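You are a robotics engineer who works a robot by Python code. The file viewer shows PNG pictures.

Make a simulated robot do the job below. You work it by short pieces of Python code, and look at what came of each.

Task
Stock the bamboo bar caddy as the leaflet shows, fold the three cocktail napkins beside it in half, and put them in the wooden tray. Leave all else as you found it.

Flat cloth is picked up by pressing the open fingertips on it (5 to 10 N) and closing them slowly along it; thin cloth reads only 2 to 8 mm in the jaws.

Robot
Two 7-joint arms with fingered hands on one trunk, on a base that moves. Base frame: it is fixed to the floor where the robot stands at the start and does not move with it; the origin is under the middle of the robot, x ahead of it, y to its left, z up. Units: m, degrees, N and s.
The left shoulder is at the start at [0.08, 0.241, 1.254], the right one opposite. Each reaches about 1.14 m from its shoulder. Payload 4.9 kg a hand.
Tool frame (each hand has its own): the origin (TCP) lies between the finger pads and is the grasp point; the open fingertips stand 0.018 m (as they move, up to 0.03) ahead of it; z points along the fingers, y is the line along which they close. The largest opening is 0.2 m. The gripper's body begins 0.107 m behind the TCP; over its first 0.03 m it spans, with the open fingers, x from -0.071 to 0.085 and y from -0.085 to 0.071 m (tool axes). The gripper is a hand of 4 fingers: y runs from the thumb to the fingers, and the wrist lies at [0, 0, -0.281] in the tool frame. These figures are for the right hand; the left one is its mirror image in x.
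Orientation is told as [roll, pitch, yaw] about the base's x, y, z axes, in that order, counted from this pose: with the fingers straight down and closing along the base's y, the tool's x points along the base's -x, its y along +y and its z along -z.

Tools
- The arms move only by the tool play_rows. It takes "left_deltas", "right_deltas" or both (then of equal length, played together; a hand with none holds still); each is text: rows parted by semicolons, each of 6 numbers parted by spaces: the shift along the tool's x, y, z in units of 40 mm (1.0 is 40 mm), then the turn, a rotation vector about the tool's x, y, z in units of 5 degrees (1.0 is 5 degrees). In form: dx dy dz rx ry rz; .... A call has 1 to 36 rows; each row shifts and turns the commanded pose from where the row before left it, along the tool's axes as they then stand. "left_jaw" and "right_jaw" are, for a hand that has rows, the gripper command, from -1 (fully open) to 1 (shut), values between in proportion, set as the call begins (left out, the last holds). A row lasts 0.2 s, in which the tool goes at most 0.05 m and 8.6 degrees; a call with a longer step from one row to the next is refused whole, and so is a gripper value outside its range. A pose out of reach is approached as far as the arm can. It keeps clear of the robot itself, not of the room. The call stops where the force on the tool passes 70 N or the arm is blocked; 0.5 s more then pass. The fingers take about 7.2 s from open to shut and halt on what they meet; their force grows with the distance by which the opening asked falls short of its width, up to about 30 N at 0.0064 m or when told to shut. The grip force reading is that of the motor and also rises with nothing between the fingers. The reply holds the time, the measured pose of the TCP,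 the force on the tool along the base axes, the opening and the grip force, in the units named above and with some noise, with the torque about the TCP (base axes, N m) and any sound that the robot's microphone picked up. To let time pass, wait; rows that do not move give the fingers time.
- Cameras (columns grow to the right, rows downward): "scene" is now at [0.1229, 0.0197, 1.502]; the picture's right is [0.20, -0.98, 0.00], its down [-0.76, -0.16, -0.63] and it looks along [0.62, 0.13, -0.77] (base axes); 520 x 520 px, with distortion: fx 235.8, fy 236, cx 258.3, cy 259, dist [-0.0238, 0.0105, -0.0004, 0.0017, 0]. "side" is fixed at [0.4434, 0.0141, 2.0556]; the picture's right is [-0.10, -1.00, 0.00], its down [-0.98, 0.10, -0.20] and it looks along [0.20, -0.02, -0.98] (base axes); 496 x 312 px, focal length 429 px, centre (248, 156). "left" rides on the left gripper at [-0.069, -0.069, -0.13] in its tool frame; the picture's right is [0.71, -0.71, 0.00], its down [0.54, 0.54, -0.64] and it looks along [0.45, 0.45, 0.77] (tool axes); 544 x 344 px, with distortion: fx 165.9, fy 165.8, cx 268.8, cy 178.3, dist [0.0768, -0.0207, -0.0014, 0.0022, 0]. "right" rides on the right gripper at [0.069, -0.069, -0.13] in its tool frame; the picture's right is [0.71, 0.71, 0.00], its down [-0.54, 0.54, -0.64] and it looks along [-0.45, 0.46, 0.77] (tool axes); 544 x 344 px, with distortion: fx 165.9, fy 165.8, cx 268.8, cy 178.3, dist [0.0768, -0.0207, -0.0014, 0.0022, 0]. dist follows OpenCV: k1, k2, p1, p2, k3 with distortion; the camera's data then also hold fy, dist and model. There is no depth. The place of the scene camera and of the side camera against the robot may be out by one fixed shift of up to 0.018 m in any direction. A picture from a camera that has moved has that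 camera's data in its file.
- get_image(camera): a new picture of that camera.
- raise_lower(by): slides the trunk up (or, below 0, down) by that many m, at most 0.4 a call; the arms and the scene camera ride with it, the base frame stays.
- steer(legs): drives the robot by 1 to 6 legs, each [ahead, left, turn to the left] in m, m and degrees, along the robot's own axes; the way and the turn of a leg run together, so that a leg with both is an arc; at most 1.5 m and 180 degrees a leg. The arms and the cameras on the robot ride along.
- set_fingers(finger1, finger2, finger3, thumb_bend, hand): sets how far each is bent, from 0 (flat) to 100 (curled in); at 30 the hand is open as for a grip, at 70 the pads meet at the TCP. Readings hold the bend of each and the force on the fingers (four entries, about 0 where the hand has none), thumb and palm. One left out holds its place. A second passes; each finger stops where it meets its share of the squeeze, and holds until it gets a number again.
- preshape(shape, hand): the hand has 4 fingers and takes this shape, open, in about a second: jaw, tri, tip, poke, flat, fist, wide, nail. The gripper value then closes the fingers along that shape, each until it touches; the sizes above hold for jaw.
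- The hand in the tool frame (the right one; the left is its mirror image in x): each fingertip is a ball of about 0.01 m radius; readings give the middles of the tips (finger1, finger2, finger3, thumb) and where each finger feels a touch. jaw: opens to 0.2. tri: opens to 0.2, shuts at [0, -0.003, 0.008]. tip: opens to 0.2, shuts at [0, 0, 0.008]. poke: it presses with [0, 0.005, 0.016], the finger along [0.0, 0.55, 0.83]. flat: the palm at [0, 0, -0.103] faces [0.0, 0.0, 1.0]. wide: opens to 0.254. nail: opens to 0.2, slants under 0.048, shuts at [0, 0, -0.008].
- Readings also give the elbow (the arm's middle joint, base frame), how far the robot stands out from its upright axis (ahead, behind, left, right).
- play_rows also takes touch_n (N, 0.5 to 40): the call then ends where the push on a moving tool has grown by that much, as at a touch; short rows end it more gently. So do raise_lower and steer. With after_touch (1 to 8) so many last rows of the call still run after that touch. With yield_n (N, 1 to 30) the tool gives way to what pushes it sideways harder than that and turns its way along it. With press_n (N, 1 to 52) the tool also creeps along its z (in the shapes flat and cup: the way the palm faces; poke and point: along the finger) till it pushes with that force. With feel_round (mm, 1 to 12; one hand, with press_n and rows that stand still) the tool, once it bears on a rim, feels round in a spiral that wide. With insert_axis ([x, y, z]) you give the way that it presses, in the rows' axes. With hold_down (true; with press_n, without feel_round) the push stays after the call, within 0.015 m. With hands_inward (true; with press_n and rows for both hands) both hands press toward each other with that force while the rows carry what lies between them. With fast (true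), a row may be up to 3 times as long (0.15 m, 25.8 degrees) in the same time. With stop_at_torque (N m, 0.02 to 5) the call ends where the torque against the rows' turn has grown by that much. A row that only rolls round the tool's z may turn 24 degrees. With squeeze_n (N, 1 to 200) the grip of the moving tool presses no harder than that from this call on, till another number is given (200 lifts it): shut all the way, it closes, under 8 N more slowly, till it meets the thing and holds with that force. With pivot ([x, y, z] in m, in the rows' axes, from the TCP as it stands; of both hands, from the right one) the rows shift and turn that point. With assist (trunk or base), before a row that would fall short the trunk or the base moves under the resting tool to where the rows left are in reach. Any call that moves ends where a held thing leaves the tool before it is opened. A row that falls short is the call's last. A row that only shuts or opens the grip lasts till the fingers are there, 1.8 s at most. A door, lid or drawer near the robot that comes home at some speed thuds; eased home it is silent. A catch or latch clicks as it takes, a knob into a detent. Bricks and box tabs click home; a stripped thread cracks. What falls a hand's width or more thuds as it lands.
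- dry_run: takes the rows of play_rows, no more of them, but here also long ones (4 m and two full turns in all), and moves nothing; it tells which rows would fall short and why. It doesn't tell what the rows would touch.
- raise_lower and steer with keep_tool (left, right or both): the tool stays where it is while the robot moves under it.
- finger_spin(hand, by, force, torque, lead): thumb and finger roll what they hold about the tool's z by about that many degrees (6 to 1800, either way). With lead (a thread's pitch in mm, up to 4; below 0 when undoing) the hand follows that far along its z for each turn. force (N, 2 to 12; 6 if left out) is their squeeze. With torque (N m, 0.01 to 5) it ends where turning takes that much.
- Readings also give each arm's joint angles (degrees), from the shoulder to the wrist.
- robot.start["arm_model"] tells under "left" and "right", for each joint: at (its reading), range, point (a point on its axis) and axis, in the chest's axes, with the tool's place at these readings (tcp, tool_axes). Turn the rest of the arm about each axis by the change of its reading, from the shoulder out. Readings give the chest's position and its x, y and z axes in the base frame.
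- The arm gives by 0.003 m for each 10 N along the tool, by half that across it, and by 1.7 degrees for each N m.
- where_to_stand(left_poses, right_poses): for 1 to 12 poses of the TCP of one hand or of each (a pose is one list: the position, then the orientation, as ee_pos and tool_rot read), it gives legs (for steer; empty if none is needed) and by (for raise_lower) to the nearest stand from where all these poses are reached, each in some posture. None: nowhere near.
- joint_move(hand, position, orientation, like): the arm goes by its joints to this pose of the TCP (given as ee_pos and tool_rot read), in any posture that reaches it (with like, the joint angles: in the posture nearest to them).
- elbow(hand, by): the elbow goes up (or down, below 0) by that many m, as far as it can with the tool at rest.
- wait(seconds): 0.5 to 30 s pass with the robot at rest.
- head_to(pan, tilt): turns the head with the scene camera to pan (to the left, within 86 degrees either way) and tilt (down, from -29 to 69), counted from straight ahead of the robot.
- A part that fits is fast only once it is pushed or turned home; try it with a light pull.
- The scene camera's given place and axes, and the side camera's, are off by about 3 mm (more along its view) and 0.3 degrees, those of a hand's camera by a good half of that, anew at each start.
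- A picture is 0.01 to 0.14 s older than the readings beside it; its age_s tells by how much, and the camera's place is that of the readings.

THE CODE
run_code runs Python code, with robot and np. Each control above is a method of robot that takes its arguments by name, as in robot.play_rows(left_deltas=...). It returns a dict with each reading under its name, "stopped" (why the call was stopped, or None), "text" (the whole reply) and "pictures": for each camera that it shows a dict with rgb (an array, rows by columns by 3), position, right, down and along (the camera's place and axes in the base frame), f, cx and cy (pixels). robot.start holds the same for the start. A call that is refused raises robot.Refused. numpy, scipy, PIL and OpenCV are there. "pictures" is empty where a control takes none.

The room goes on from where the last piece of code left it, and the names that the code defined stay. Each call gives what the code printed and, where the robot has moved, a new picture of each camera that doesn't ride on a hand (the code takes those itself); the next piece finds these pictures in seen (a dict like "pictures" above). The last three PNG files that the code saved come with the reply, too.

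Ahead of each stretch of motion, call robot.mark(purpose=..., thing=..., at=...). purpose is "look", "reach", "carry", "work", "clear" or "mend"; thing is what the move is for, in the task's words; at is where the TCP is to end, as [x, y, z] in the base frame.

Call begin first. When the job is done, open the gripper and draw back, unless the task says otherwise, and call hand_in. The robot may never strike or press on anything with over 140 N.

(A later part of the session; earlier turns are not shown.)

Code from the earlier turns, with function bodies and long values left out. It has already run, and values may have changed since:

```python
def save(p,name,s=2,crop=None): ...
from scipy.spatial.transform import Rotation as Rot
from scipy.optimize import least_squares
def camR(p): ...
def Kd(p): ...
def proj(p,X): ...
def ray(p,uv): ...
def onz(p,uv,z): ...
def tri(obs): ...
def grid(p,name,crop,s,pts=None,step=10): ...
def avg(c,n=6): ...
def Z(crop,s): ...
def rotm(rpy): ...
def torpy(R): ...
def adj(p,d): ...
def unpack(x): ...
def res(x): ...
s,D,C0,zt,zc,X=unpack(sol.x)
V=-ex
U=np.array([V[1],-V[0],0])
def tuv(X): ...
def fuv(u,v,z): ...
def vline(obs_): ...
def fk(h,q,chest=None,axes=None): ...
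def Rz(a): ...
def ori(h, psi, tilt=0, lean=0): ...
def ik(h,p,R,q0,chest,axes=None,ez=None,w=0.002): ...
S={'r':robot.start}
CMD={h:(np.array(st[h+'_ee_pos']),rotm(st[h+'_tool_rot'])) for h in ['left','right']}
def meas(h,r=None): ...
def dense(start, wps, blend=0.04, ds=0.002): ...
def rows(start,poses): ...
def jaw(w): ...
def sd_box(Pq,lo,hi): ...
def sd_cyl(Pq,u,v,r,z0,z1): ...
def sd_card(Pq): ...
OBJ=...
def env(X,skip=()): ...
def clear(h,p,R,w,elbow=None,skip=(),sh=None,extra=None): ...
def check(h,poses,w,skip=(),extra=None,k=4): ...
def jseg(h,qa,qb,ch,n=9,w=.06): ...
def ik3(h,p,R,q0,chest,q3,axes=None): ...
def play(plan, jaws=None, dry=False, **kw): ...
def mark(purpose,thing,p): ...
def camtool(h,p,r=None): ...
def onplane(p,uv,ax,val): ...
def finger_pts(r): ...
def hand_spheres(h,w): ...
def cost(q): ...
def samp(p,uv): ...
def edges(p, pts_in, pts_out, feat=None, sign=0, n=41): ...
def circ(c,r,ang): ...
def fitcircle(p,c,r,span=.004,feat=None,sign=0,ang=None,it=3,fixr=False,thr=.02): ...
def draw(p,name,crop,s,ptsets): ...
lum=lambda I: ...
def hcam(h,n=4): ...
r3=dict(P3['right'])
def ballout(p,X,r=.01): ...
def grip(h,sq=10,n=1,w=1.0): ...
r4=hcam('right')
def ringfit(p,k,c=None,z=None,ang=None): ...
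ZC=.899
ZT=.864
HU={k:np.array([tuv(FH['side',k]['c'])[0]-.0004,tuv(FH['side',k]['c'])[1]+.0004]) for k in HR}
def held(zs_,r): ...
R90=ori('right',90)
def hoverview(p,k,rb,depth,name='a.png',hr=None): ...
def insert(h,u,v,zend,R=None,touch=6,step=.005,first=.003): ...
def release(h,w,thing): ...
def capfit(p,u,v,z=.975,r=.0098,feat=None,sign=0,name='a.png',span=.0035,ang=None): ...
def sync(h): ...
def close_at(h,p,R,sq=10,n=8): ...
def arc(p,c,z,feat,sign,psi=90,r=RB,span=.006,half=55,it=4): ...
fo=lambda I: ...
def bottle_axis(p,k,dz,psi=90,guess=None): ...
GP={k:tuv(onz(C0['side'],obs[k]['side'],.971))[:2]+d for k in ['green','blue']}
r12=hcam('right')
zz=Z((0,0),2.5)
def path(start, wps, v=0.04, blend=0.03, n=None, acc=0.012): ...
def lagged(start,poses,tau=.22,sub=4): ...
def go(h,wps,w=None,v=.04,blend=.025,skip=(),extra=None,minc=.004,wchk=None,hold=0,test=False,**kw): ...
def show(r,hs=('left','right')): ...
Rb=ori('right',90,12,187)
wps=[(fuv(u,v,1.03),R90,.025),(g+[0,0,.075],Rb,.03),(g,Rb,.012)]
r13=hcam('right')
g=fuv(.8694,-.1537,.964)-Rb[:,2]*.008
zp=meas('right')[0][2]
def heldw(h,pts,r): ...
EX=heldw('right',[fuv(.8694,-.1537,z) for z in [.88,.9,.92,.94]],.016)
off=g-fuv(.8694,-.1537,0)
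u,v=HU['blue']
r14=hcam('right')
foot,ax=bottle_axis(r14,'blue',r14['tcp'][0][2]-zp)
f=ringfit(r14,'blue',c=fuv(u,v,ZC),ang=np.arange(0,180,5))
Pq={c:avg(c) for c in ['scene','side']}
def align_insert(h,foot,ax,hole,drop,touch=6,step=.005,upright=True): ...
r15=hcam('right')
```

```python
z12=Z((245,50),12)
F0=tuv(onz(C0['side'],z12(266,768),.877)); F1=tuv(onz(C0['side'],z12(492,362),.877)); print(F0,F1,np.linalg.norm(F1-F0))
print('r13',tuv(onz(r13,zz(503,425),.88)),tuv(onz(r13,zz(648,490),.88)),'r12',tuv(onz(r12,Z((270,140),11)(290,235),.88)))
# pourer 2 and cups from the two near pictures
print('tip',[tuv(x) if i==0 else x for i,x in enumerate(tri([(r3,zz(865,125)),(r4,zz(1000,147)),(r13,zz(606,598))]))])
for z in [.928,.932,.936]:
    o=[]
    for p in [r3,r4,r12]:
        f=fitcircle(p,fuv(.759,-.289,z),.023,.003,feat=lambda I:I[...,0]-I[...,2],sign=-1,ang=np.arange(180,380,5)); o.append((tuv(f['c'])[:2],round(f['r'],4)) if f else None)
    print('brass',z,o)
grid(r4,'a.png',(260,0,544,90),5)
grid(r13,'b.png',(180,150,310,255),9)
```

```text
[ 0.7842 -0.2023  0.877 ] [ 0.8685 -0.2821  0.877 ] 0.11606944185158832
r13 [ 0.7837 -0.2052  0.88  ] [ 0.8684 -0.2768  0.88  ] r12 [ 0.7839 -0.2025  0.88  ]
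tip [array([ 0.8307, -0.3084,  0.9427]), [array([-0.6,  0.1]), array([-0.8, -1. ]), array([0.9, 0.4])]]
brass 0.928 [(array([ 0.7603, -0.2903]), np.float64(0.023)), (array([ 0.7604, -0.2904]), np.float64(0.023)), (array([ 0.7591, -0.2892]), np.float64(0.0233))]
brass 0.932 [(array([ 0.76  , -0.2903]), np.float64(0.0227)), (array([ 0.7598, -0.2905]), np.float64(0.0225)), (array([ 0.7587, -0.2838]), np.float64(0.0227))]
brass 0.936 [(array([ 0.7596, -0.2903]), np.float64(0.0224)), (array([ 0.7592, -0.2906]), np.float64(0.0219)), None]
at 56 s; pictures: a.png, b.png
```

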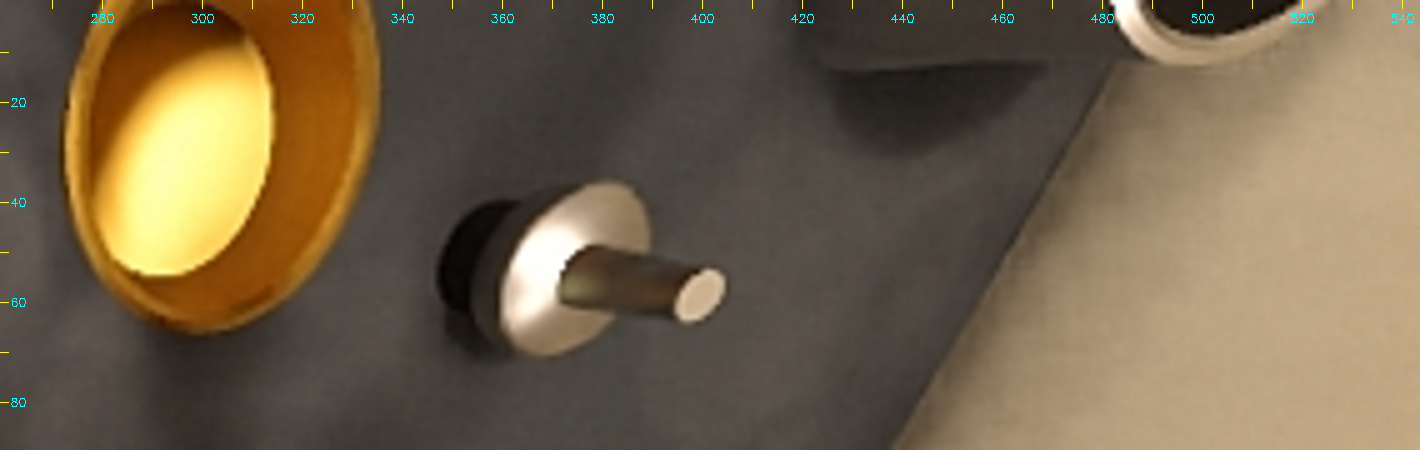

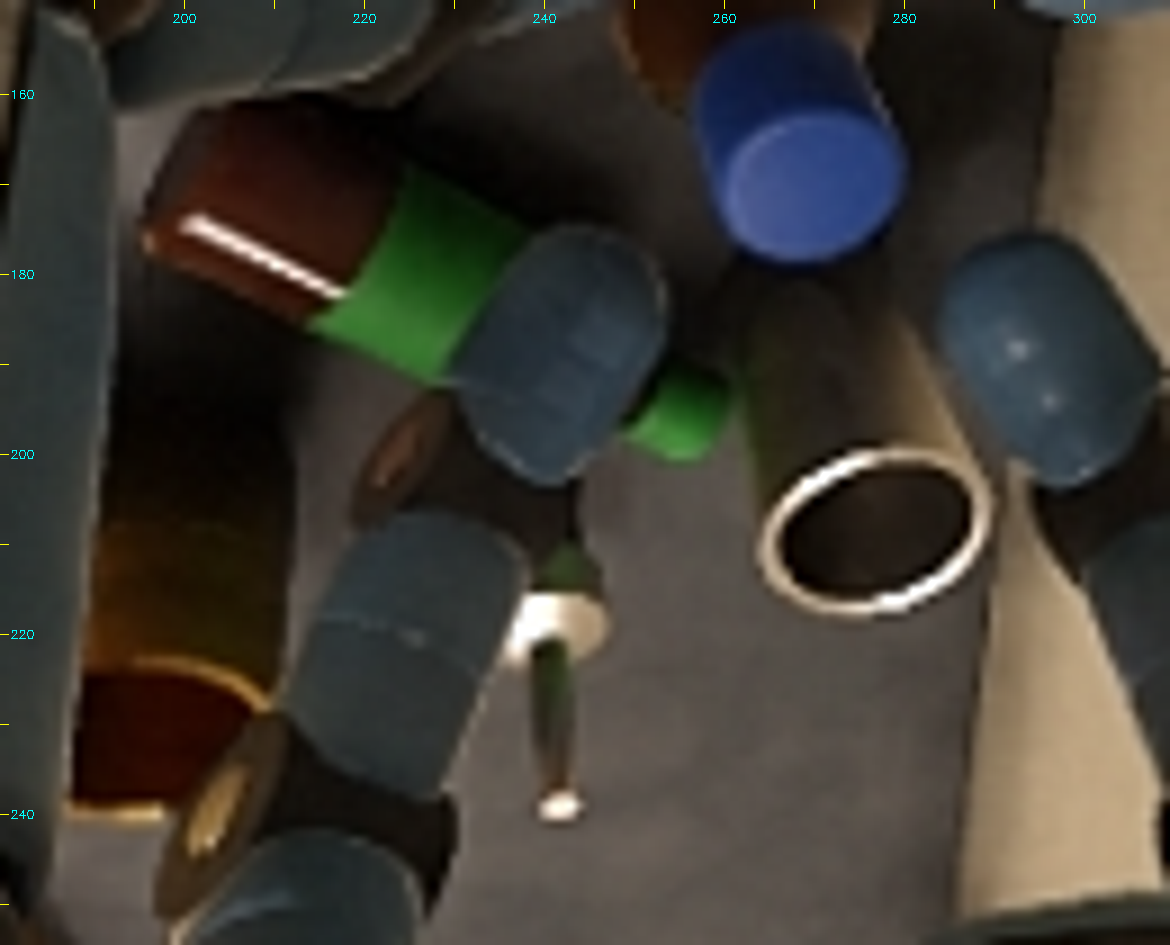

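```python
for k in list(OBJ):
    if k.startswith('green'): del OBJ[k]
OBJ['blue']=[*HU['blue'],.016,.986]
OBJ['p2']=[.829,-.308,.014,.905]; OBJ['p2s']=[.8305,-.3084,.005,.944]
OBJ['brass']=[.7598,-.290,.023,.929]; OBJ['steel']=[.8915,-.2625,.0205,.932]
GF=fuv(.7835,-.2028,.880); GA=fuv(.8675,-.281,.880)-GF; GA/=np.linalg.norm(GA); GL=np.cross([0,0,1.],GA)
az=np.degrees(np.arctan2(GA@V,GA@U)); print(az)
res_=[]
for s0 in [.032,.036,.04]:
  for lean in [0,5,10]:
    for roll in [-8,0,8]:
      for yaw in [-10,-5,0,5,10]:
        R=Rot.from_rotvec(-GL*np.radians(lean)).as_matrix()@Rot.from_rotvec(GA*np.radians(roll)).as_matrix()@ori('right',az+90+yaw)
        p=GF+GA*s0-R[:,2]*.008
        c=check('right',[(p+[0,0,d],R) for d in [0,.01,.02,.03,.05]],.07,skip=['table'],k=3)
        tb=clear('right',p,R,.07)['table']-.003
        res_.append((c[0][1],s0,lean,roll,yaw,c,round(tb*1e3,1)))
for x in sorted(res_,key=lambda x:-x[0])[:12]: print(x)
print([x for x in res_ if x[2:5] in [(0,0,0),(5,0,0)]])
```

```text
-42.952071575348306
(12, 0.032, 10, -8, 0, [('brass', 12), ('p2', 14), ('p2s', 15)], -6.9)
(11, 0.032, 10, -8, 5, [('p2', 11), ('p2s', 12), ('brass', 18)], -7.0)
(10, 0.036, 10, -8, 0, [('p2', 10), ('p2s', 12), ('steel', 15)], -6.9)
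(9, 0.032, 5, -8, -5, [('steel', 9), ('brass', 9), ('p2', 13)], -4.3)
(9, 0.032, 10, -8, 10, [('p2s', 9), ('p2', 10), ('brass', 24)], -6.9)
(9, 0.036, 10, -8, -5, [('brass', 9), ('steel', 9), ('p2', 13)], -6.7)
(8, 0.032, 5, -8, 0, [('p2s', 8), ('p2', 10), ('brass', 15)], -4.2)
(8, 0.032, 5, 0, 0, [('p2', 8), ('p2s', 8), ('brass', 10)], 0.2)
(8, 0.032, 10, 0, 0, [('brass', 8), ('p2', 11), ('p2s', 14)], -2.5)
(8, 0.032, 10, 0, 5, [('p2', 8), ('p2s', 9), ('brass', 14)], -3.0)
(8, 0.036, 10, -8, 5, [('p2s', 8), ('p2', 8), ('steel', 20)], -7.0)
(7, 0.032, 10, -8, -5, [('brass', 7), ('steel', 13), ('p2', 17)], -6.7)
[(3, 0.032, 0, 0, 0, [('p2', 3), ('p2s', 3), ('steel', 8)], 3.0), (8, 0.032, 5, 0, 0, [('p2', 8), ('p2s', 8), ('brass', 10)], 0.2), (0, 0.036, 0, 0, 0, [('p2', 0), ('p2s', 0), ('steel', 5)], 3.0), (4, 0.036, 5, 0, 0, [('p2', 4), ('p2s', 5), ('steel', 9)], 0.2), (-4, 0.04, 0, 0, 0, [('p2s', -4), ('p2', -4), ('steel', 2)], 3.0), (0, 0.04, 5, 0, 0, [('p2', 0), ('p2s', 1), ('steel', 6)], 0.2)]
at 56 s; pictures: none, as the robot has not moved
```

```python
release('right',.056,'blue bitters bottle')
Rg=Rot.from_rotvec(-GL*np.radians(6)).as_matrix()@ori('right',az+90)
g=GF+GA*.034+[0,0,.0012]-Rg[:,2]*.008
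p0,Rc=meas('right')
mark('mend','green bitters bottle',g)
go('right',[(p0+[0,0,.065],Rc,.02),(fuv(.78,-.28,1.04),Rg,.035),(g+[0,0,.10],Rg,.025),(g+[0,0,.055],Rg,.015)],jaw(.07),wchk=.066)
r16=hcam('right')
an=np.radians(np.arange(0,360,15))
def ring3(c,a,r):
    e1=np.cross(a,[0,0,1.]) if abs(a[2])<.9 else np.cross(a,[1.,0,0]); e1/=np.linalg.norm(e1); e2=np.cross(a,e1); return c+r*(np.cos(an)[:,None]*e1+np.sin(an)[:,None]*e2)
def bottle_pts(p,F,A): return [proj(p,ring3(F+A*s,A,r)) for s,r in [(0,.016),(.024,.0163),(.0675,.0163),(.111,.01)]]
draw(r16,'a.png',(170,60,380,210),6,bottle_pts(r16,GF,GA))
```

```text
released 0.056 [0.0, 0.0, 0.1, 0.0, 0.0, 0.1] [-0.6, 0.0, 2.3]
18 rows; clearance [('blue', 14), ('brass', 23), ('p2s', 23), ('steel', 25), ('red', 26)]
t 61.6 stopped: 
right uvz [ 0.8072 -0.2252  0.9446] err [-0.6  0.1  0.4] [ 0.3 -0.1 -0.1] F [0.1, 0.8, 0.6] w 0.07 ff [0.0, 0.0, 0.0, 0.1, 0.1, 0.0]
   q [16.6, 59.8, -76.4, 58.7, 51.8, -83.1, 119.1] elbow [ 0.41  -0.385  1.286]
at 62 s; pictures: scene, side, a.png
```

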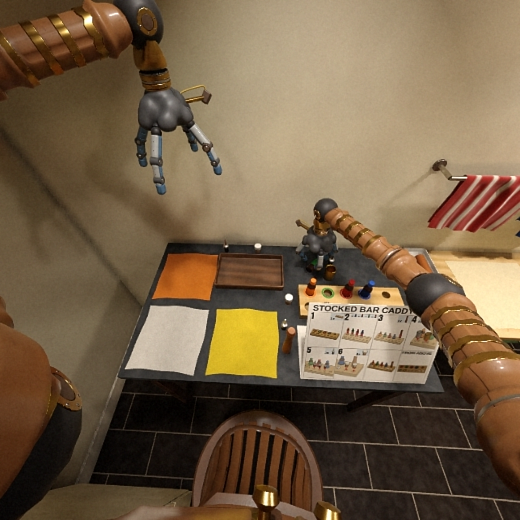

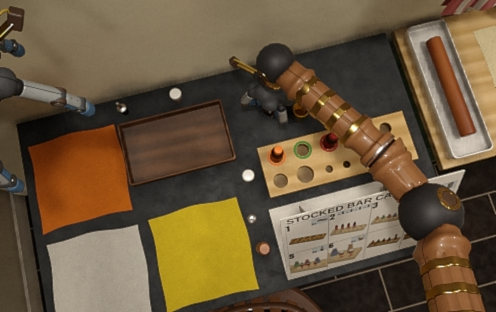

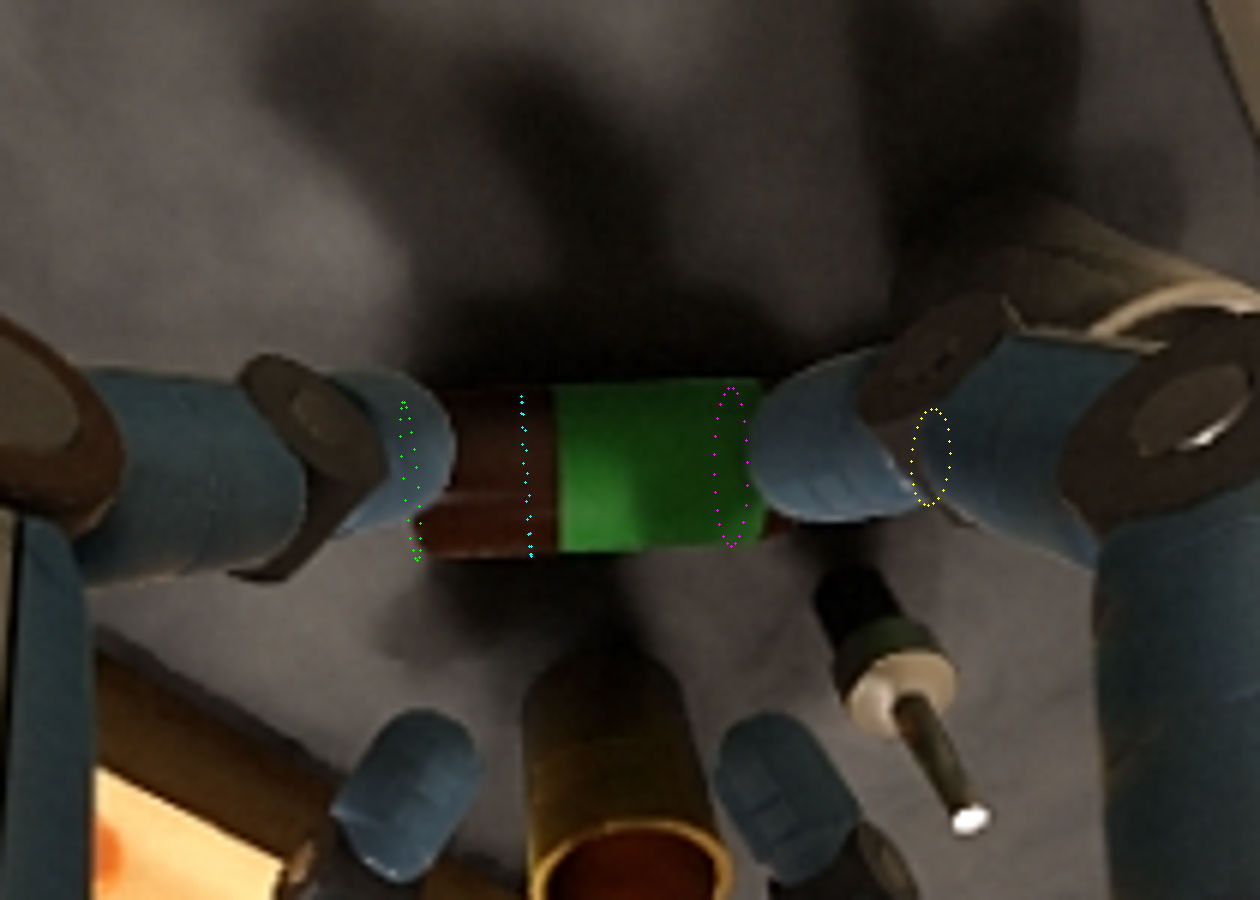

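```python
ZT=.861
g=GF+GA*.0345+GL*.0003; g[2]=.8793; g=g-Rg[:,2]*.008
go('right',[(g,Rg,.007)],wchk=.07,touch_n=6)
if not S['r']['stopped']:
    close_at('right',g,Rg,sq=12,n=7); print(S['r']['right_fingertips'])
r17=hcam('right'); GF[2]=.878
draw(r17,'a.png',(150,60,400,240),5,bottle_pts(r17,GF,GA))
```

```text
9 rows; clearance [('table', 5), ('p2', 6), ('p2s', 7), ('steel', 11), ('brass', 12)]
t 64.3 stopped: 
right uvz [ 0.8092 -0.2248  0.8864] err [ 0.7  0.9 -0.9] [ 0.3 -0.2 -0.1] F [-0.4, 0.2, 1.8] w 0.07 ff [0.0, 0.0, 0.0, 0.0, 0.0, 0.0]
   q [12.8, 57.2, -75.3, 49.9, 50.3, -77.1, 115.8] elbow [ 0.409 -0.357  1.27 ]
t 66.1 stopped: 
right uvz [ 0.8078 -0.2261  0.8877] err [-0.5 -0.6  0.4] [-0.3  0.3 -0.1] F [0.1, 0.0, 1.4] w 0.051 ff [9.0, 8.1, 10.1, 0.0, 9.5, 0.1]
   q [13.4, 57.0, -75.8, 51.3, 49.4, -77.3, 116.7] elbow [ 0.407 -0.361  1.268]
[[0.0314, -0.003, 0.0063], [-0.0024, 0.0297, 0.0057], [-0.0296, 0.0022, 0.0066], [-0.0006, -0.0347, 0.0071]]
at 66 s; pictures: scene, side, a.png
```

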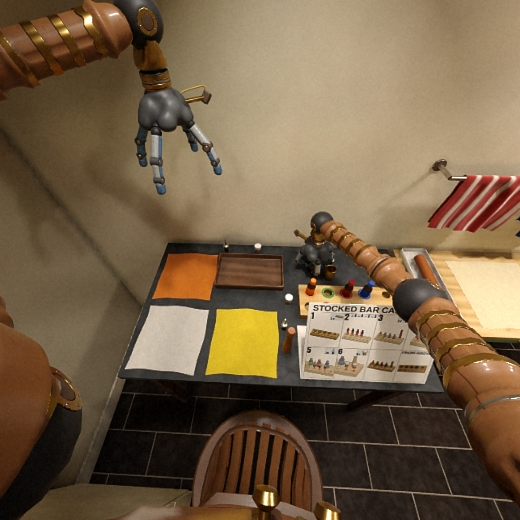

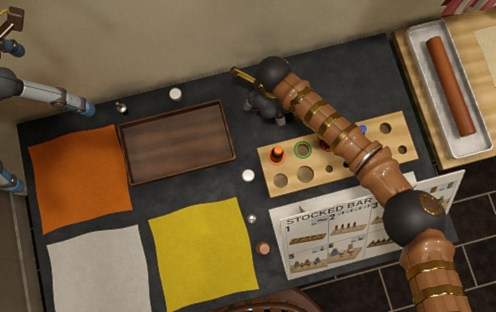

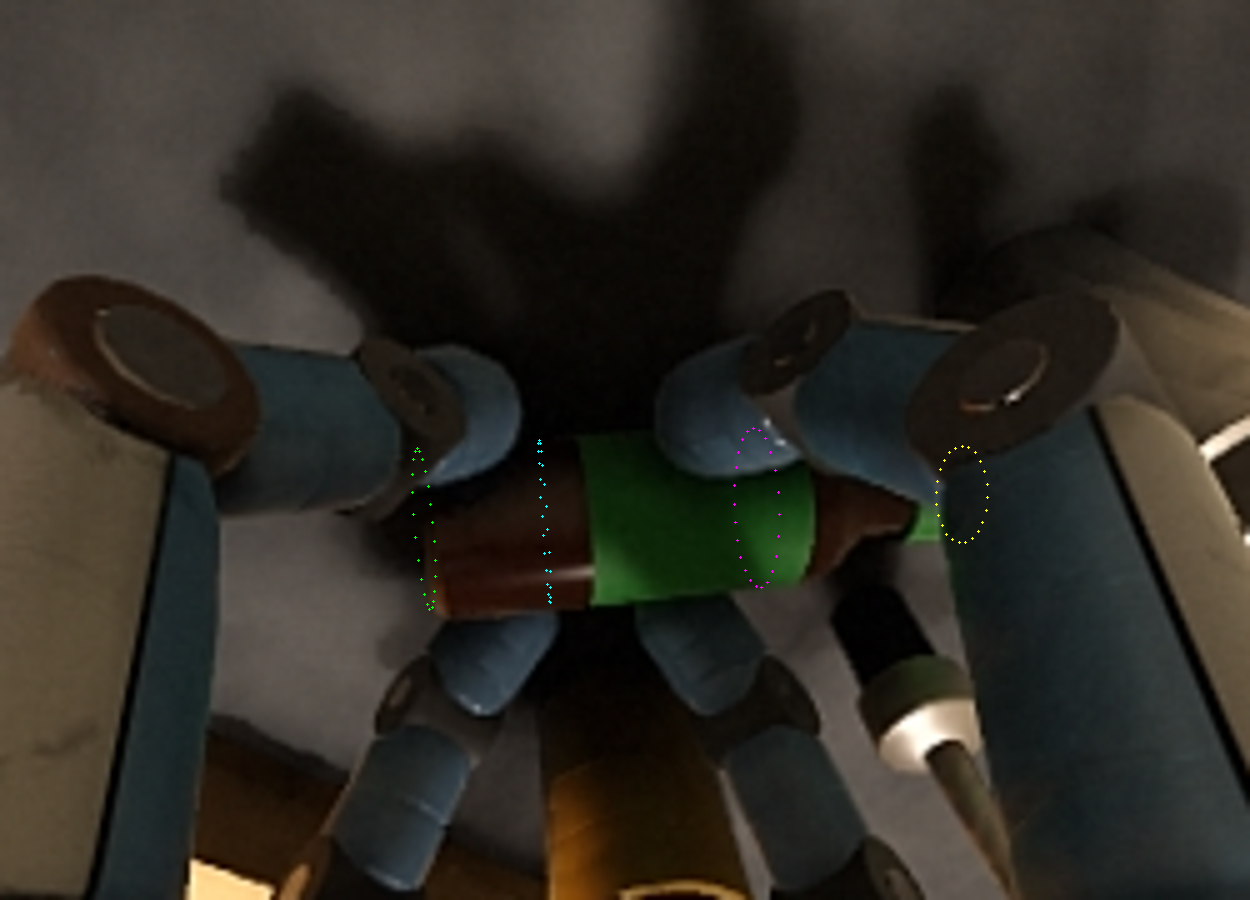

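```python
sync('right'); sync('left')
p0,Rr=CMD['right']
Ft=(GF+GA*.002+[0,0,.002]-p0)@Rr; At=GA@Rr
EXG=np.array([np.r_[Ft+At*s,r] for s,r in [(.015,.017),(.04,.017),(.065,.017),(.09,.011),(.106,.011)]])
Rtilt=Rot.from_rotvec(U*np.radians(45)).as_matrix()
RH=Rtilt@Rz(90-az)@Rr; pH=fuv(.71,-.01,1.04)
AH=RH@At; capH=pH+RH@(Ft+At*.105); print(tuv(AH),tuv(capH))
RL=Rot.from_rotvec(-U*np.radians(45)).as_matrix()@ori('left',180); print(tuv(RL[:,2]))
pL=capH+AH*(.008+.06)
wr=[(p0+[0,0,.03]-GL*.002,Rr,.008),(p0+[0,0,.15]-GL*.002,Rr,.025),(fuv(.76,-.13,1.07),Rot.from_rotvec(U*np.radians(10)).as_matrix()@Rz(70)@Rr,.035),(pH,RH,.035)]
wl=[(fuv(.71,.22,1.29),Rot.from_rotvec(-U*np.radians(15)).as_matrix()@ori('left',240),.035),(pL,RL,.035)]
psr=path(CMD['right'],wr); psl=path(CMD['left'],wl); n=max(len(psr),len(psl)); print(len(psr),len(psl))
psr=path(CMD['right'],wr,n=n); psl=path(CMD['left'],wl,n=n)
print(check('right',lagged(CMD['right'],psr),.045,skip=['table'],extra=EXG,k=6)); print(check('right',lagged(CMD['right'],psr),.045,skip=['table'],k=6))
print(check('left',lagged(CMD['left'],psl)[:60],.2),check('left',lagged(CMD['left'],psl),.1))
def hh(pr,pl,wr_,wl_):
    a=hand_spheres('right',wr_);b=hand_spheres('left',wl_); A=pr[0]+a[:,:3]@pr[1].T;B=pl[0]+b[:,:3]@pl[1].T
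    return (np.linalg.norm(A[:,None]-B[None],axis=2)-a[:,3][:,None]-b[:,3][None]).min()
print([round(hh(a,b,.045,max(.056,.2-.0055*i))*1e3) for i,(a,b) in enumerate(zip(psr,psl))], hh((pH,RH),(capH+AH*.008,RL),.045,.056))
play({'right':psr,'left':psl},dry=True)
ps2=path(psl[-1],[(capH+AH*.008,RL,.012)])
if n+len(ps2)<=36: play({'right':psr+[psr[-1]]*len(ps2),'left':psl+ps2},dry=True)
```

```text
[0.     0.7071 0.7071] [0.7095 0.0473 1.0864]
[ 0.     -0.7071 -0.7071]
33 23
[('steel', 1), ('p2s', 9), ('brass', 11), ('p2', 11), ('caddy', 37), ('orange', 54)]
[('p2s', 9), ('brass', 11), ('p2', 11), ('steel', 13), ('caddy', 37), ('orange', 54)]
[('wall', 107), ('card', 384), ('p3', 397), ('mud', 418)] [('wall', 132), ('tray', 192), ('p3', 203), ('table', 228)]
[346, 343, 341, 338, 334, 327, 324, 321, 311, 304, 297, 279, 262, 247, 234, 222, 210, 197, 186, 176, 171, 169, 169, 168, 152, 138, 125, 112, 99, 89, 81, 76, 73] 0.017197211027946267
every row is in reach
left fingertips at the last pose, as now bent (base frame): [[0.616, 0.135, 1.184], [0.77, 0.16, 1.185], [0.752, 0.269, 1.075], [0.599, 0.244, 1.075]]
right fingertips at the last pose, as now bent (base frame): [[0.676, 0.118, 1.052], [0.722, 0.125, 1.051], [0.727, 0.102, 1.021], [0.68, 0.092, 1.017]]
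at 66 s; pictures: scene, side
```

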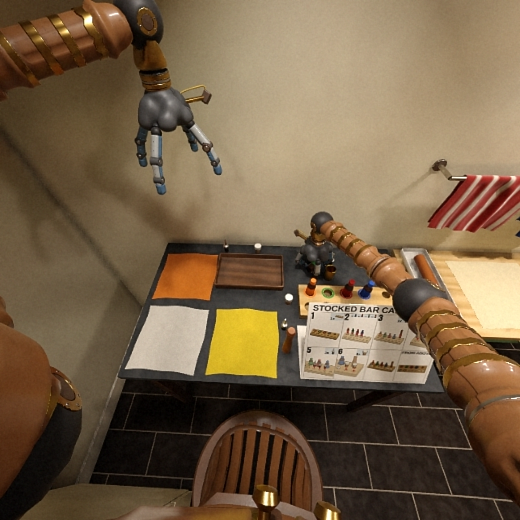

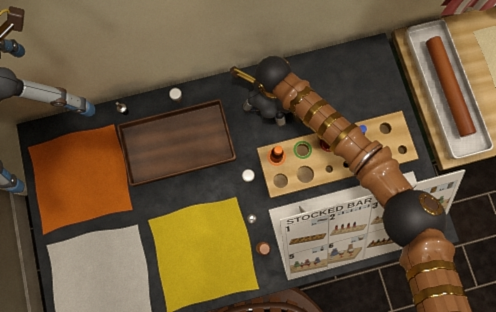

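```python
dv=-GL*.004-GA*.004
wr=[(p0+[0,0,.02]+dv,Rr,.008),(p0+[0,0,.15]+dv,Rr,.025)]+wr[2:]
psr=path(CMD['right'],wr); n=len(psr); psl=path(CMD['left'],wl,n=n)
print(n,check('right',lagged(CMD['right'],psr)[8:],.045,skip=['table'],extra=EXG,k=6))
mark('mend','green bitters bottle',pH)
r=play({'right':psr,'left':psl},{'left':jaw(.056)}); show(r); print(r['right_fingertips'])
r18=hcam('right'); l18=hcam('left'); Pq={c:avg(c) for c in ['scene','side']}
pp,RR=meas('right'); Fw=pp+RR@Ft; Aw=RR@At
def bottle_pts(p,F,A): return [proj(p,ring3(F+A*s,A,r)) for s,r in [(0,.017),(.031,.0172),(.072,.0172),(.115,.01)]]
draw(r18,'a.png',(150,60,400,240),5,bottle_pts(r18,Fw,Aw)); draw(l18,'b.png',(170,60,380,240),6,bottle_pts(l18,Fw,Aw))
```

```text
32 [('steel', 2), ('brass', 10), ('p2s', 11), ('p2', 16), ('caddy', 40), ('orange', 50)]
t 73.7 stopped: 
left uvz [0.7085 0.0946 1.1359] err [-0.8 -1.   1.4] [-0.1  0.1 -0.1] F [-0.3, 0.5, -1.0] w 0.056 ff [0.0, 0.1, 0.0, 0.0, 0.1, 0.0]
   q [66.2, 59.3, -83.7, 101.2, 95.2, -71.8, -7.6] elbow [0.364 0.526 1.279]
right uvz [ 0.7102 -0.01    1.0399] err [ 0.2  0.1 -0.1] [0.  0.2 0.2] F [0.7, -3.0, 0.1] w 0.0516 ff [12.6, 11.6, 14.1, 0.1, 13.5, 0.0]
   q [27.6, 48.8, -72.9, 77.2, 91.7, -68.0, -20.6] elbow [ 0.339 -0.425  1.218]
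[[0.0309, -0.0028, 0.0062], [-0.0022, 0.0304, 0.006], [-0.0296, 0.0022, 0.0066], [-0.0006, -0.0347, 0.0071]]
at 74 s; pictures: scene, side, a.png, b.png
```

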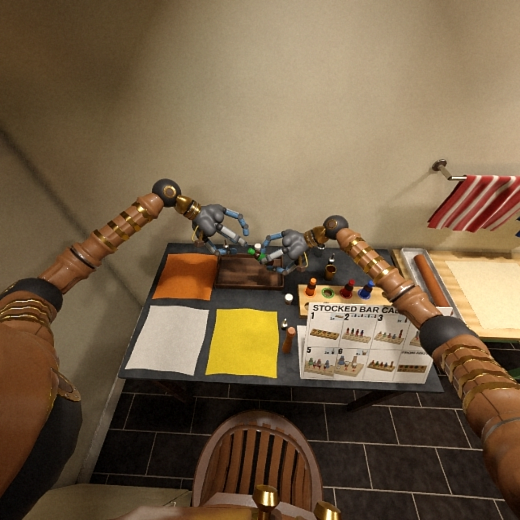

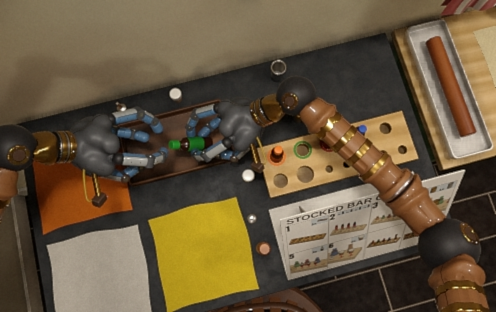

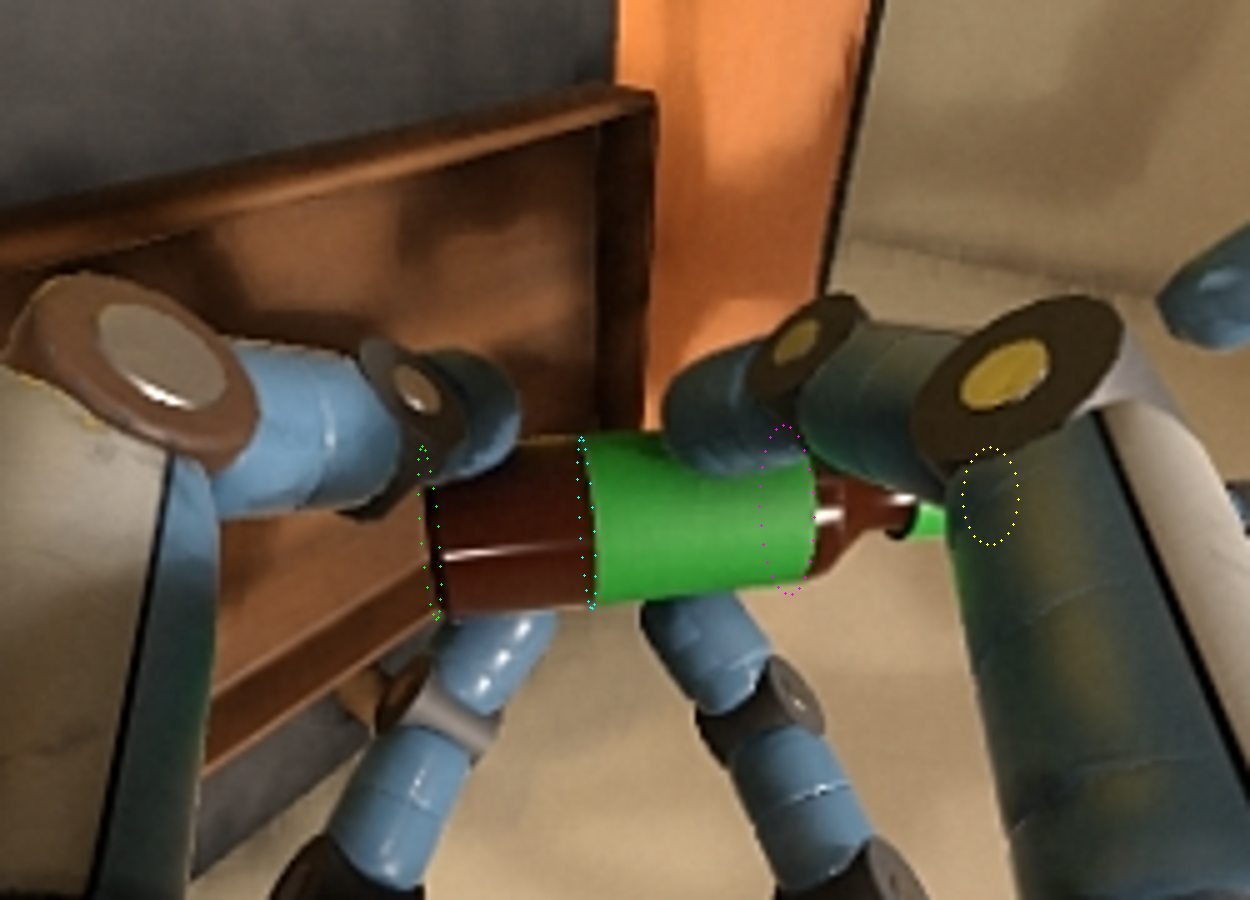

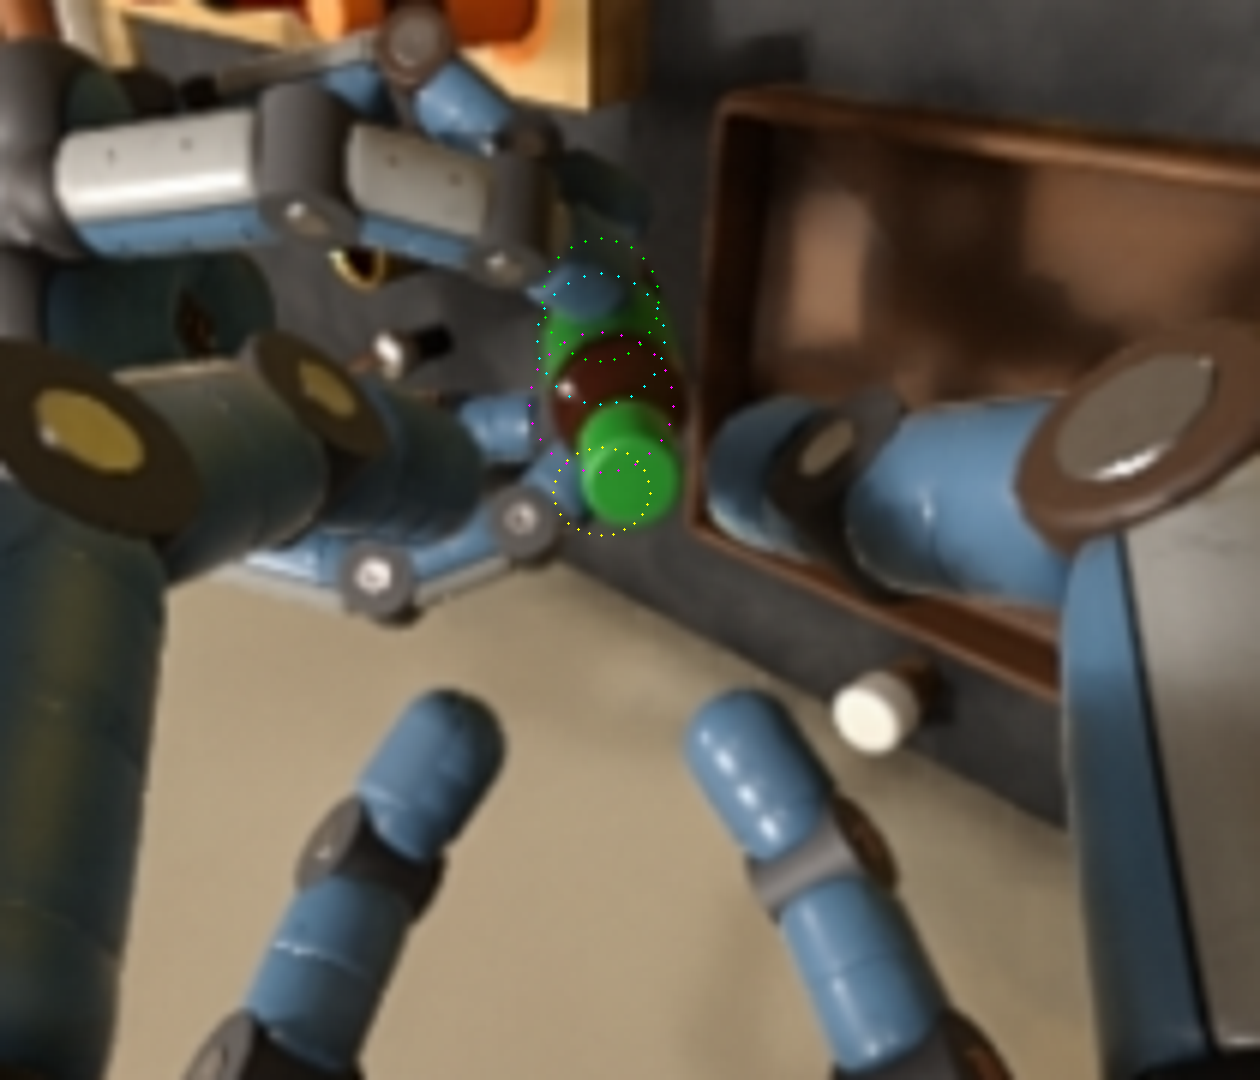

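```python
z5=Z((150,60),5); z6b=Z((170,60),6)
def dist_ray_axis(p,uv,F,A):
    d=ray(p,uv); n=np.cross(d,A); n/=np.linalg.norm(n); return abs((np.array(p['position'])-F)@n)
e1=U; e2=np.cross(Aw,U); e2/=np.linalg.norm(e2)
def mk(x):
    A=Aw+e1*x[3]+e2*x[4]; A/=np.linalg.norm(A); return Fw+e1*x[0]+e2*x[1]+Aw*x[2],A
tipsW=pp+np.array(S['r']['right_fingertips'])@RR.T
def f(x):
    F,A=mk(x); r=[(dist_ray_axis(r18,z5(*q),F,A)-.0168)*1e3 for q in [(445,617),(600,604),(806,578),(520,440),(655,432)]]
    r+=[(dist_ray_axis(l18,z6b(*q),F,A)-.0168)*1e3*.5 for q in [(690,420),(551,410)]]
    r+=list(proj(l18,F+A*.115)-z6b(632,482))
    for s_,xx in [(.031,596),(.072,815)]: r.append(proj(r18,ring3(F+A*s_,A,.0172))[:,0].max()-z5(xx,0)[0])
    d=np.linalg.norm(np.cross(tipsW-F,A),axis=1); r+=list((d-d.mean())*1e3*.7)
    return np.array(r)
so=least_squares(f,np.zeros(5)); Fw2,Aw2=mk(so.x); print(so.x,f(so.x).round(1),tuv(Fw2),tuv(Aw2))
capH=Fw2+Aw2*.104
a=np.cross(-RL[:,2],Aw2); RL2=Rot.from_rotvec(a).as_matrix()@RL; pL2=capH+Aw2*.008
print(hh(meas('right'),(pL2,RL2),.045,.056))
mark('mend','green bitters bottle',pL2)
go('left',[(pL2+Aw2*.035,RL2,.012),(pL2,RL2,.01)],blend=.012)
l19=hcam('left'); draw(l19,'b.png',(200,90,340,220),8,bottle_pts(l19,Fw2,Aw2))
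```

```text
[ 0.     -0.0007 -0.0003 -0.0099  0.0558] [-0.6  0.4  0.1  0.2 -0.7 -0.6 -0.7 -0.5  0.8  0.4 -0.7 -0.1  0.7 -0.5 -0.1] [ 0.7096 -0.0276  1.0123] [-0.0067  0.7436  0.6685]
0.017924414630468774
6 rows; clearance [('tray', 155), ('wall', 178), ('p3', 182), ('table', 191), ('stop2', 202)]
t 75.3 stopped: 
left uvz [0.7081 0.0555 1.0871] err [-0.7 -0.3 -0.1] [ 0.2 -0.1  0.2] F [1.1, 0.0, 0.2] w 0.056 ff [0.0, 0.0, 0.1, 0.2, 0.0, 0.0]
   q [64.2, 54.4, -86.0, 98.3, 92.9, -67.7, -10.8] elbow [0.362 0.5   1.245]
at 75 s; pictures: scene, side, b.png
```

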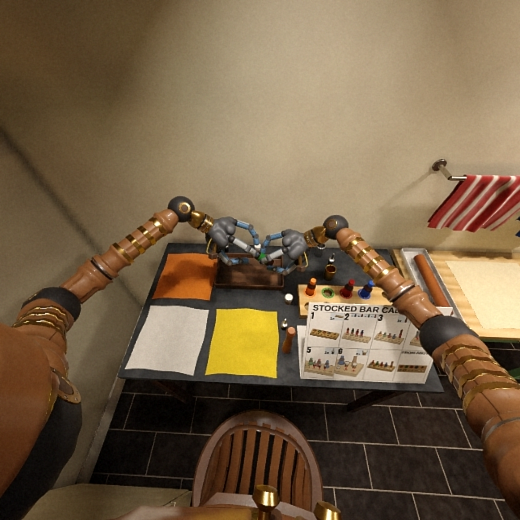

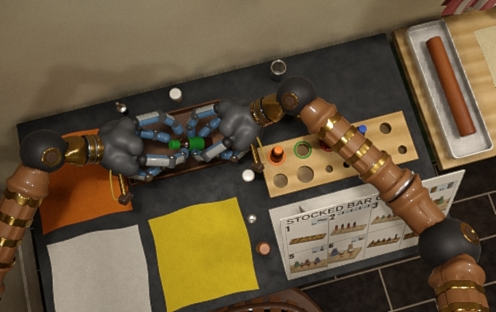

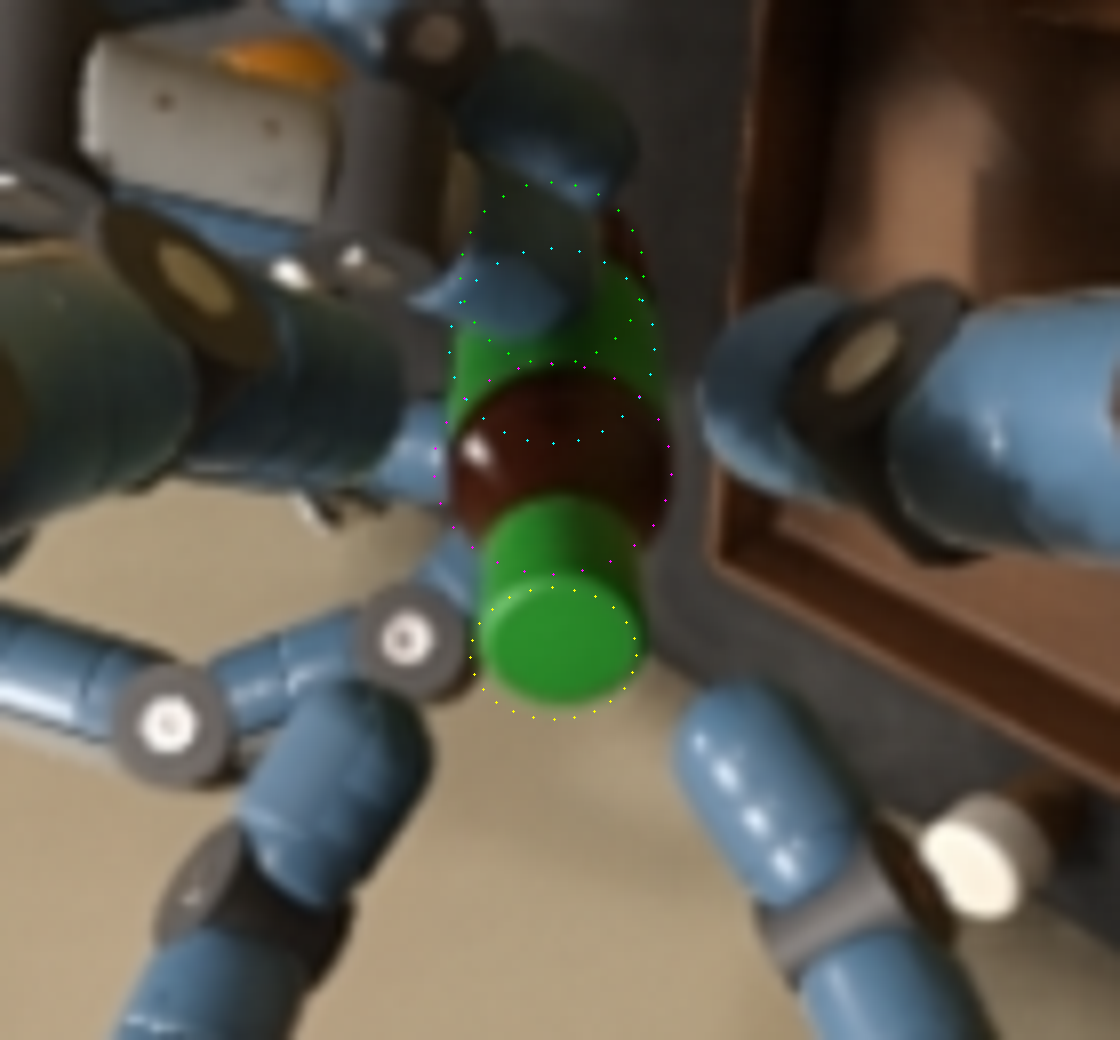

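```python
pL3=pL2+np.array(l19['right'])*.0008-Aw2*.0012
close_at('left',pL3,RL2,sq=10,n=9); print(S['r']['left_fingertips'],S['r']['right_finger forces'],S['r']['right_wrist_force'])
l20=hcam('left'); draw(l20,'b.png',(200,90,340,220),8,bottle_pts(l20,Fw2,Aw2))
```

```text
t 77.4 stopped: 
left uvz [0.7095 0.0555 1.0859] err [0.6 0.2 0.1] [-0.1  0.2 -0.2] F [-0.3, 1.9, -0.9] w 0.0152 ff [6.8, 8.4, 7.4, 0.0, 8.8, 0.1]
   q [64.3, 54.2, -86.1, 98.3, 92.6, -67.4, -10.4] elbow [0.36  0.499 1.244]
[[-0.0166, -0.0005, 0.0085], [0.0009, 0.0181, 0.0083], [0.0178, 0.0007, 0.0078], [-0.0009, -0.0176, 0.0072]] [12.6, 11.9, 14.1, 0.1, 13.7, 0.0] [1.2, -3.4, 0.3]
at 77 s; pictures: scene, side, b.png
```

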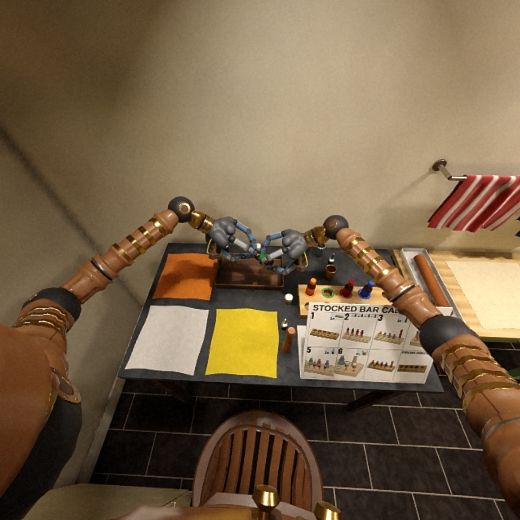

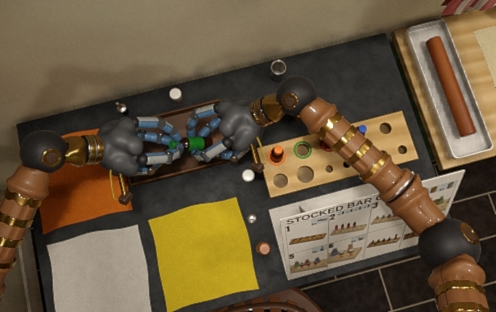

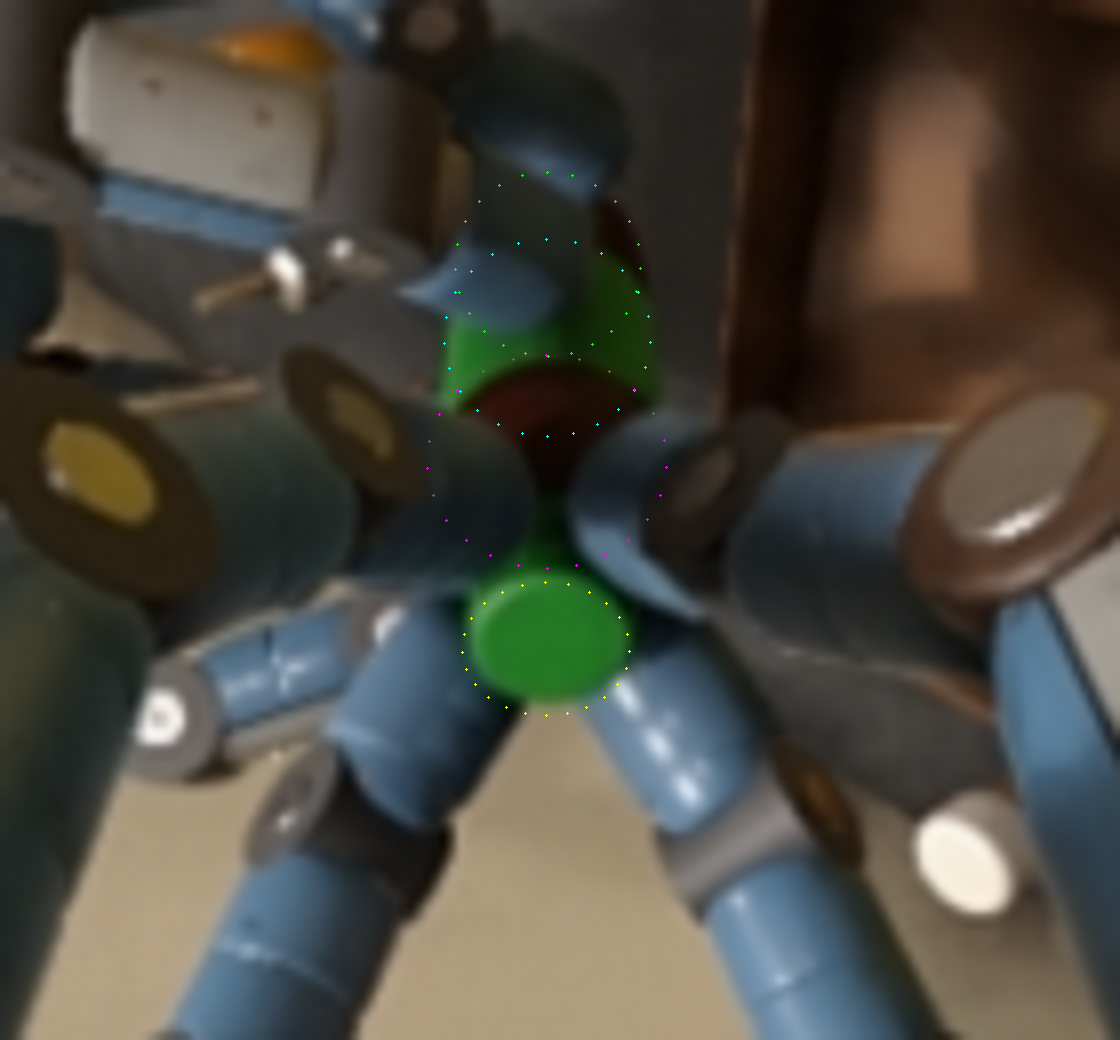

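```python
sync('right'); sync('left')
pr,Rr=CMD['right']; pl,Rl=CMD['left']
FtL=(Fw2-pl)@Rl; AtL=Aw2@Rl
EXL=np.array([np.r_[FtL+AtL*s,r] for s,r in [(.015,.017),(.04,.017),(.065,.017)]])
RLv=ori('left',180); u,v=HU['green']
psr=path(CMD['right'],[(pr-Rr[:,2]*.06,Rr,.015),(fuv(.69,-.27,1.19),ori('right',180,25,270),.04),(fuv(.64,-.56,1.19),ori('right',180),.04)])
psl=[CMD['left']]*7+path(CMD['left'],[(fuv(.70,-.08,1.125),RLv,.028),(fuv(u+.01,v+.02,1.12),RLv,.03),(fuv(u,v,1.08),RLv,.02),(fuv(u,v,1.022),RLv,.014)])
n=max(len(psr),len(psl)); print(len(psr),len(psl)); psr+=[psr[-1]]*(n-len(psr)); psl+=[psl[-1]]*(n-len(psl))
print(check('right',lagged(CMD['right'],psr),.075)); print(check('left',lagged(CMD['left'],psl),.016,extra=EXL))
print([round(hh(a,b,.075,.016)*1e3) for a,b in zip(psr,psl)])
t=robot.dry_run(right_deltas=rows(CMD['right'],psr),left_deltas=rows(CMD['left'],psl))['text']; print(t[:200]); assert t.startswith('every row')
mark('mend','green bitters bottle',psl[-1][0])
r=play({'right':[CMD['right']]},{'right':jaw(.075)}); show(r)
assert min(np.array(r['left_finger forces'])[[0,1,2,4]])>4
r=play({'right':psr,'left':psl}); show(r)
l21=hcam('left')
pp,RR=meas('left'); draw(l21,'b.png',(200,80,340,210),8,bottle_pts(l21,pp+RR@FtL,RR@AtL)+[proj(l21,circ(fuv(u,v,ZC),.0255,an))])
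```

```text
20 30
[('orange', 77), ('card', 99), ('tray', 102), ('stop1', 104)]
[('caddy', 10), ('orange', 22), ('red', 41), ('table', 48)]
[24, 31, 40, 51, 66, 91, 124, 151, 170, 184, 200, 217, 235, 253, 266, 275, 285, 288, 280, 262, 234, 205, 183, 171, 166, 165, 167, 165, 165, 165]
every row is in reach
left fingertips at the last pose, as now bent (base frame): [[0.677, -0.172, 1.014], [0.702, -0.168, 1.013], [0.698, -0.143, 1.014], [0.673, -0.148, 1.014]]
right fingertips at t
t 78.9 stopped: 
left uvz [0.7096 0.0556 1.0858] err [ 0.1  0.1 -0.1] [ 0.1 -0.   0. ] F [0.2, 1.8, -0.8] w 0.0144 ff [5.4, 7.5, 7.1, 0.1, 8.6, 0.0]
   q [64.3, 54.3, -86.1, 98.3, 92.5, -67.4, -10.3] elbow [0.361 0.499 1.244]
right uvz [ 0.7103 -0.0101  1.0401] err [-0.1 -0.1  0. ] [-0.  -0.1 -0.1] F [0.9, -3.3, 1.1] w 0.0748 ff [0.0, 0.0, 0.1, 0.0, 0.1, 0.0]
   q [27.6, 48.8, -72.9, 77.3, 91.8, -68.1, -20.5] elbow [ 0.34  -0.427  1.217]
t 86.2 stopped: 
left uvz [ 0.653  -0.2668  1.022 ] err [-1.1 -0.1  0. ] [-0.1  0.2  0. ] F [-0.2, -0.5, -0.5] w 0.0144 ff [7.4, 10.5, 9.0, 0.1, 11.2, 0.0]
   q [2.4, 73.1, -92.5, 72.0, 74.1, -82.3, 35.4] elbow [0.537 0.132 1.372]
right uvz [ 0.6394 -0.5587  1.1916] err [-0.8  1.2  1.6] [-0.2 -0.2  0.1] F [1.3, -1.2, 1.1] w 0.0748 ff [0.1, 0.0, 0.0, 0.0, 0.0, 0.0]
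   q [60.5, 79.1, -81.6, 90.5, 78.8, -97.9, -25.9] elbow [ 0.231 -0.65   1.425]
at 86 s; pictures: scene, side, b.png
```

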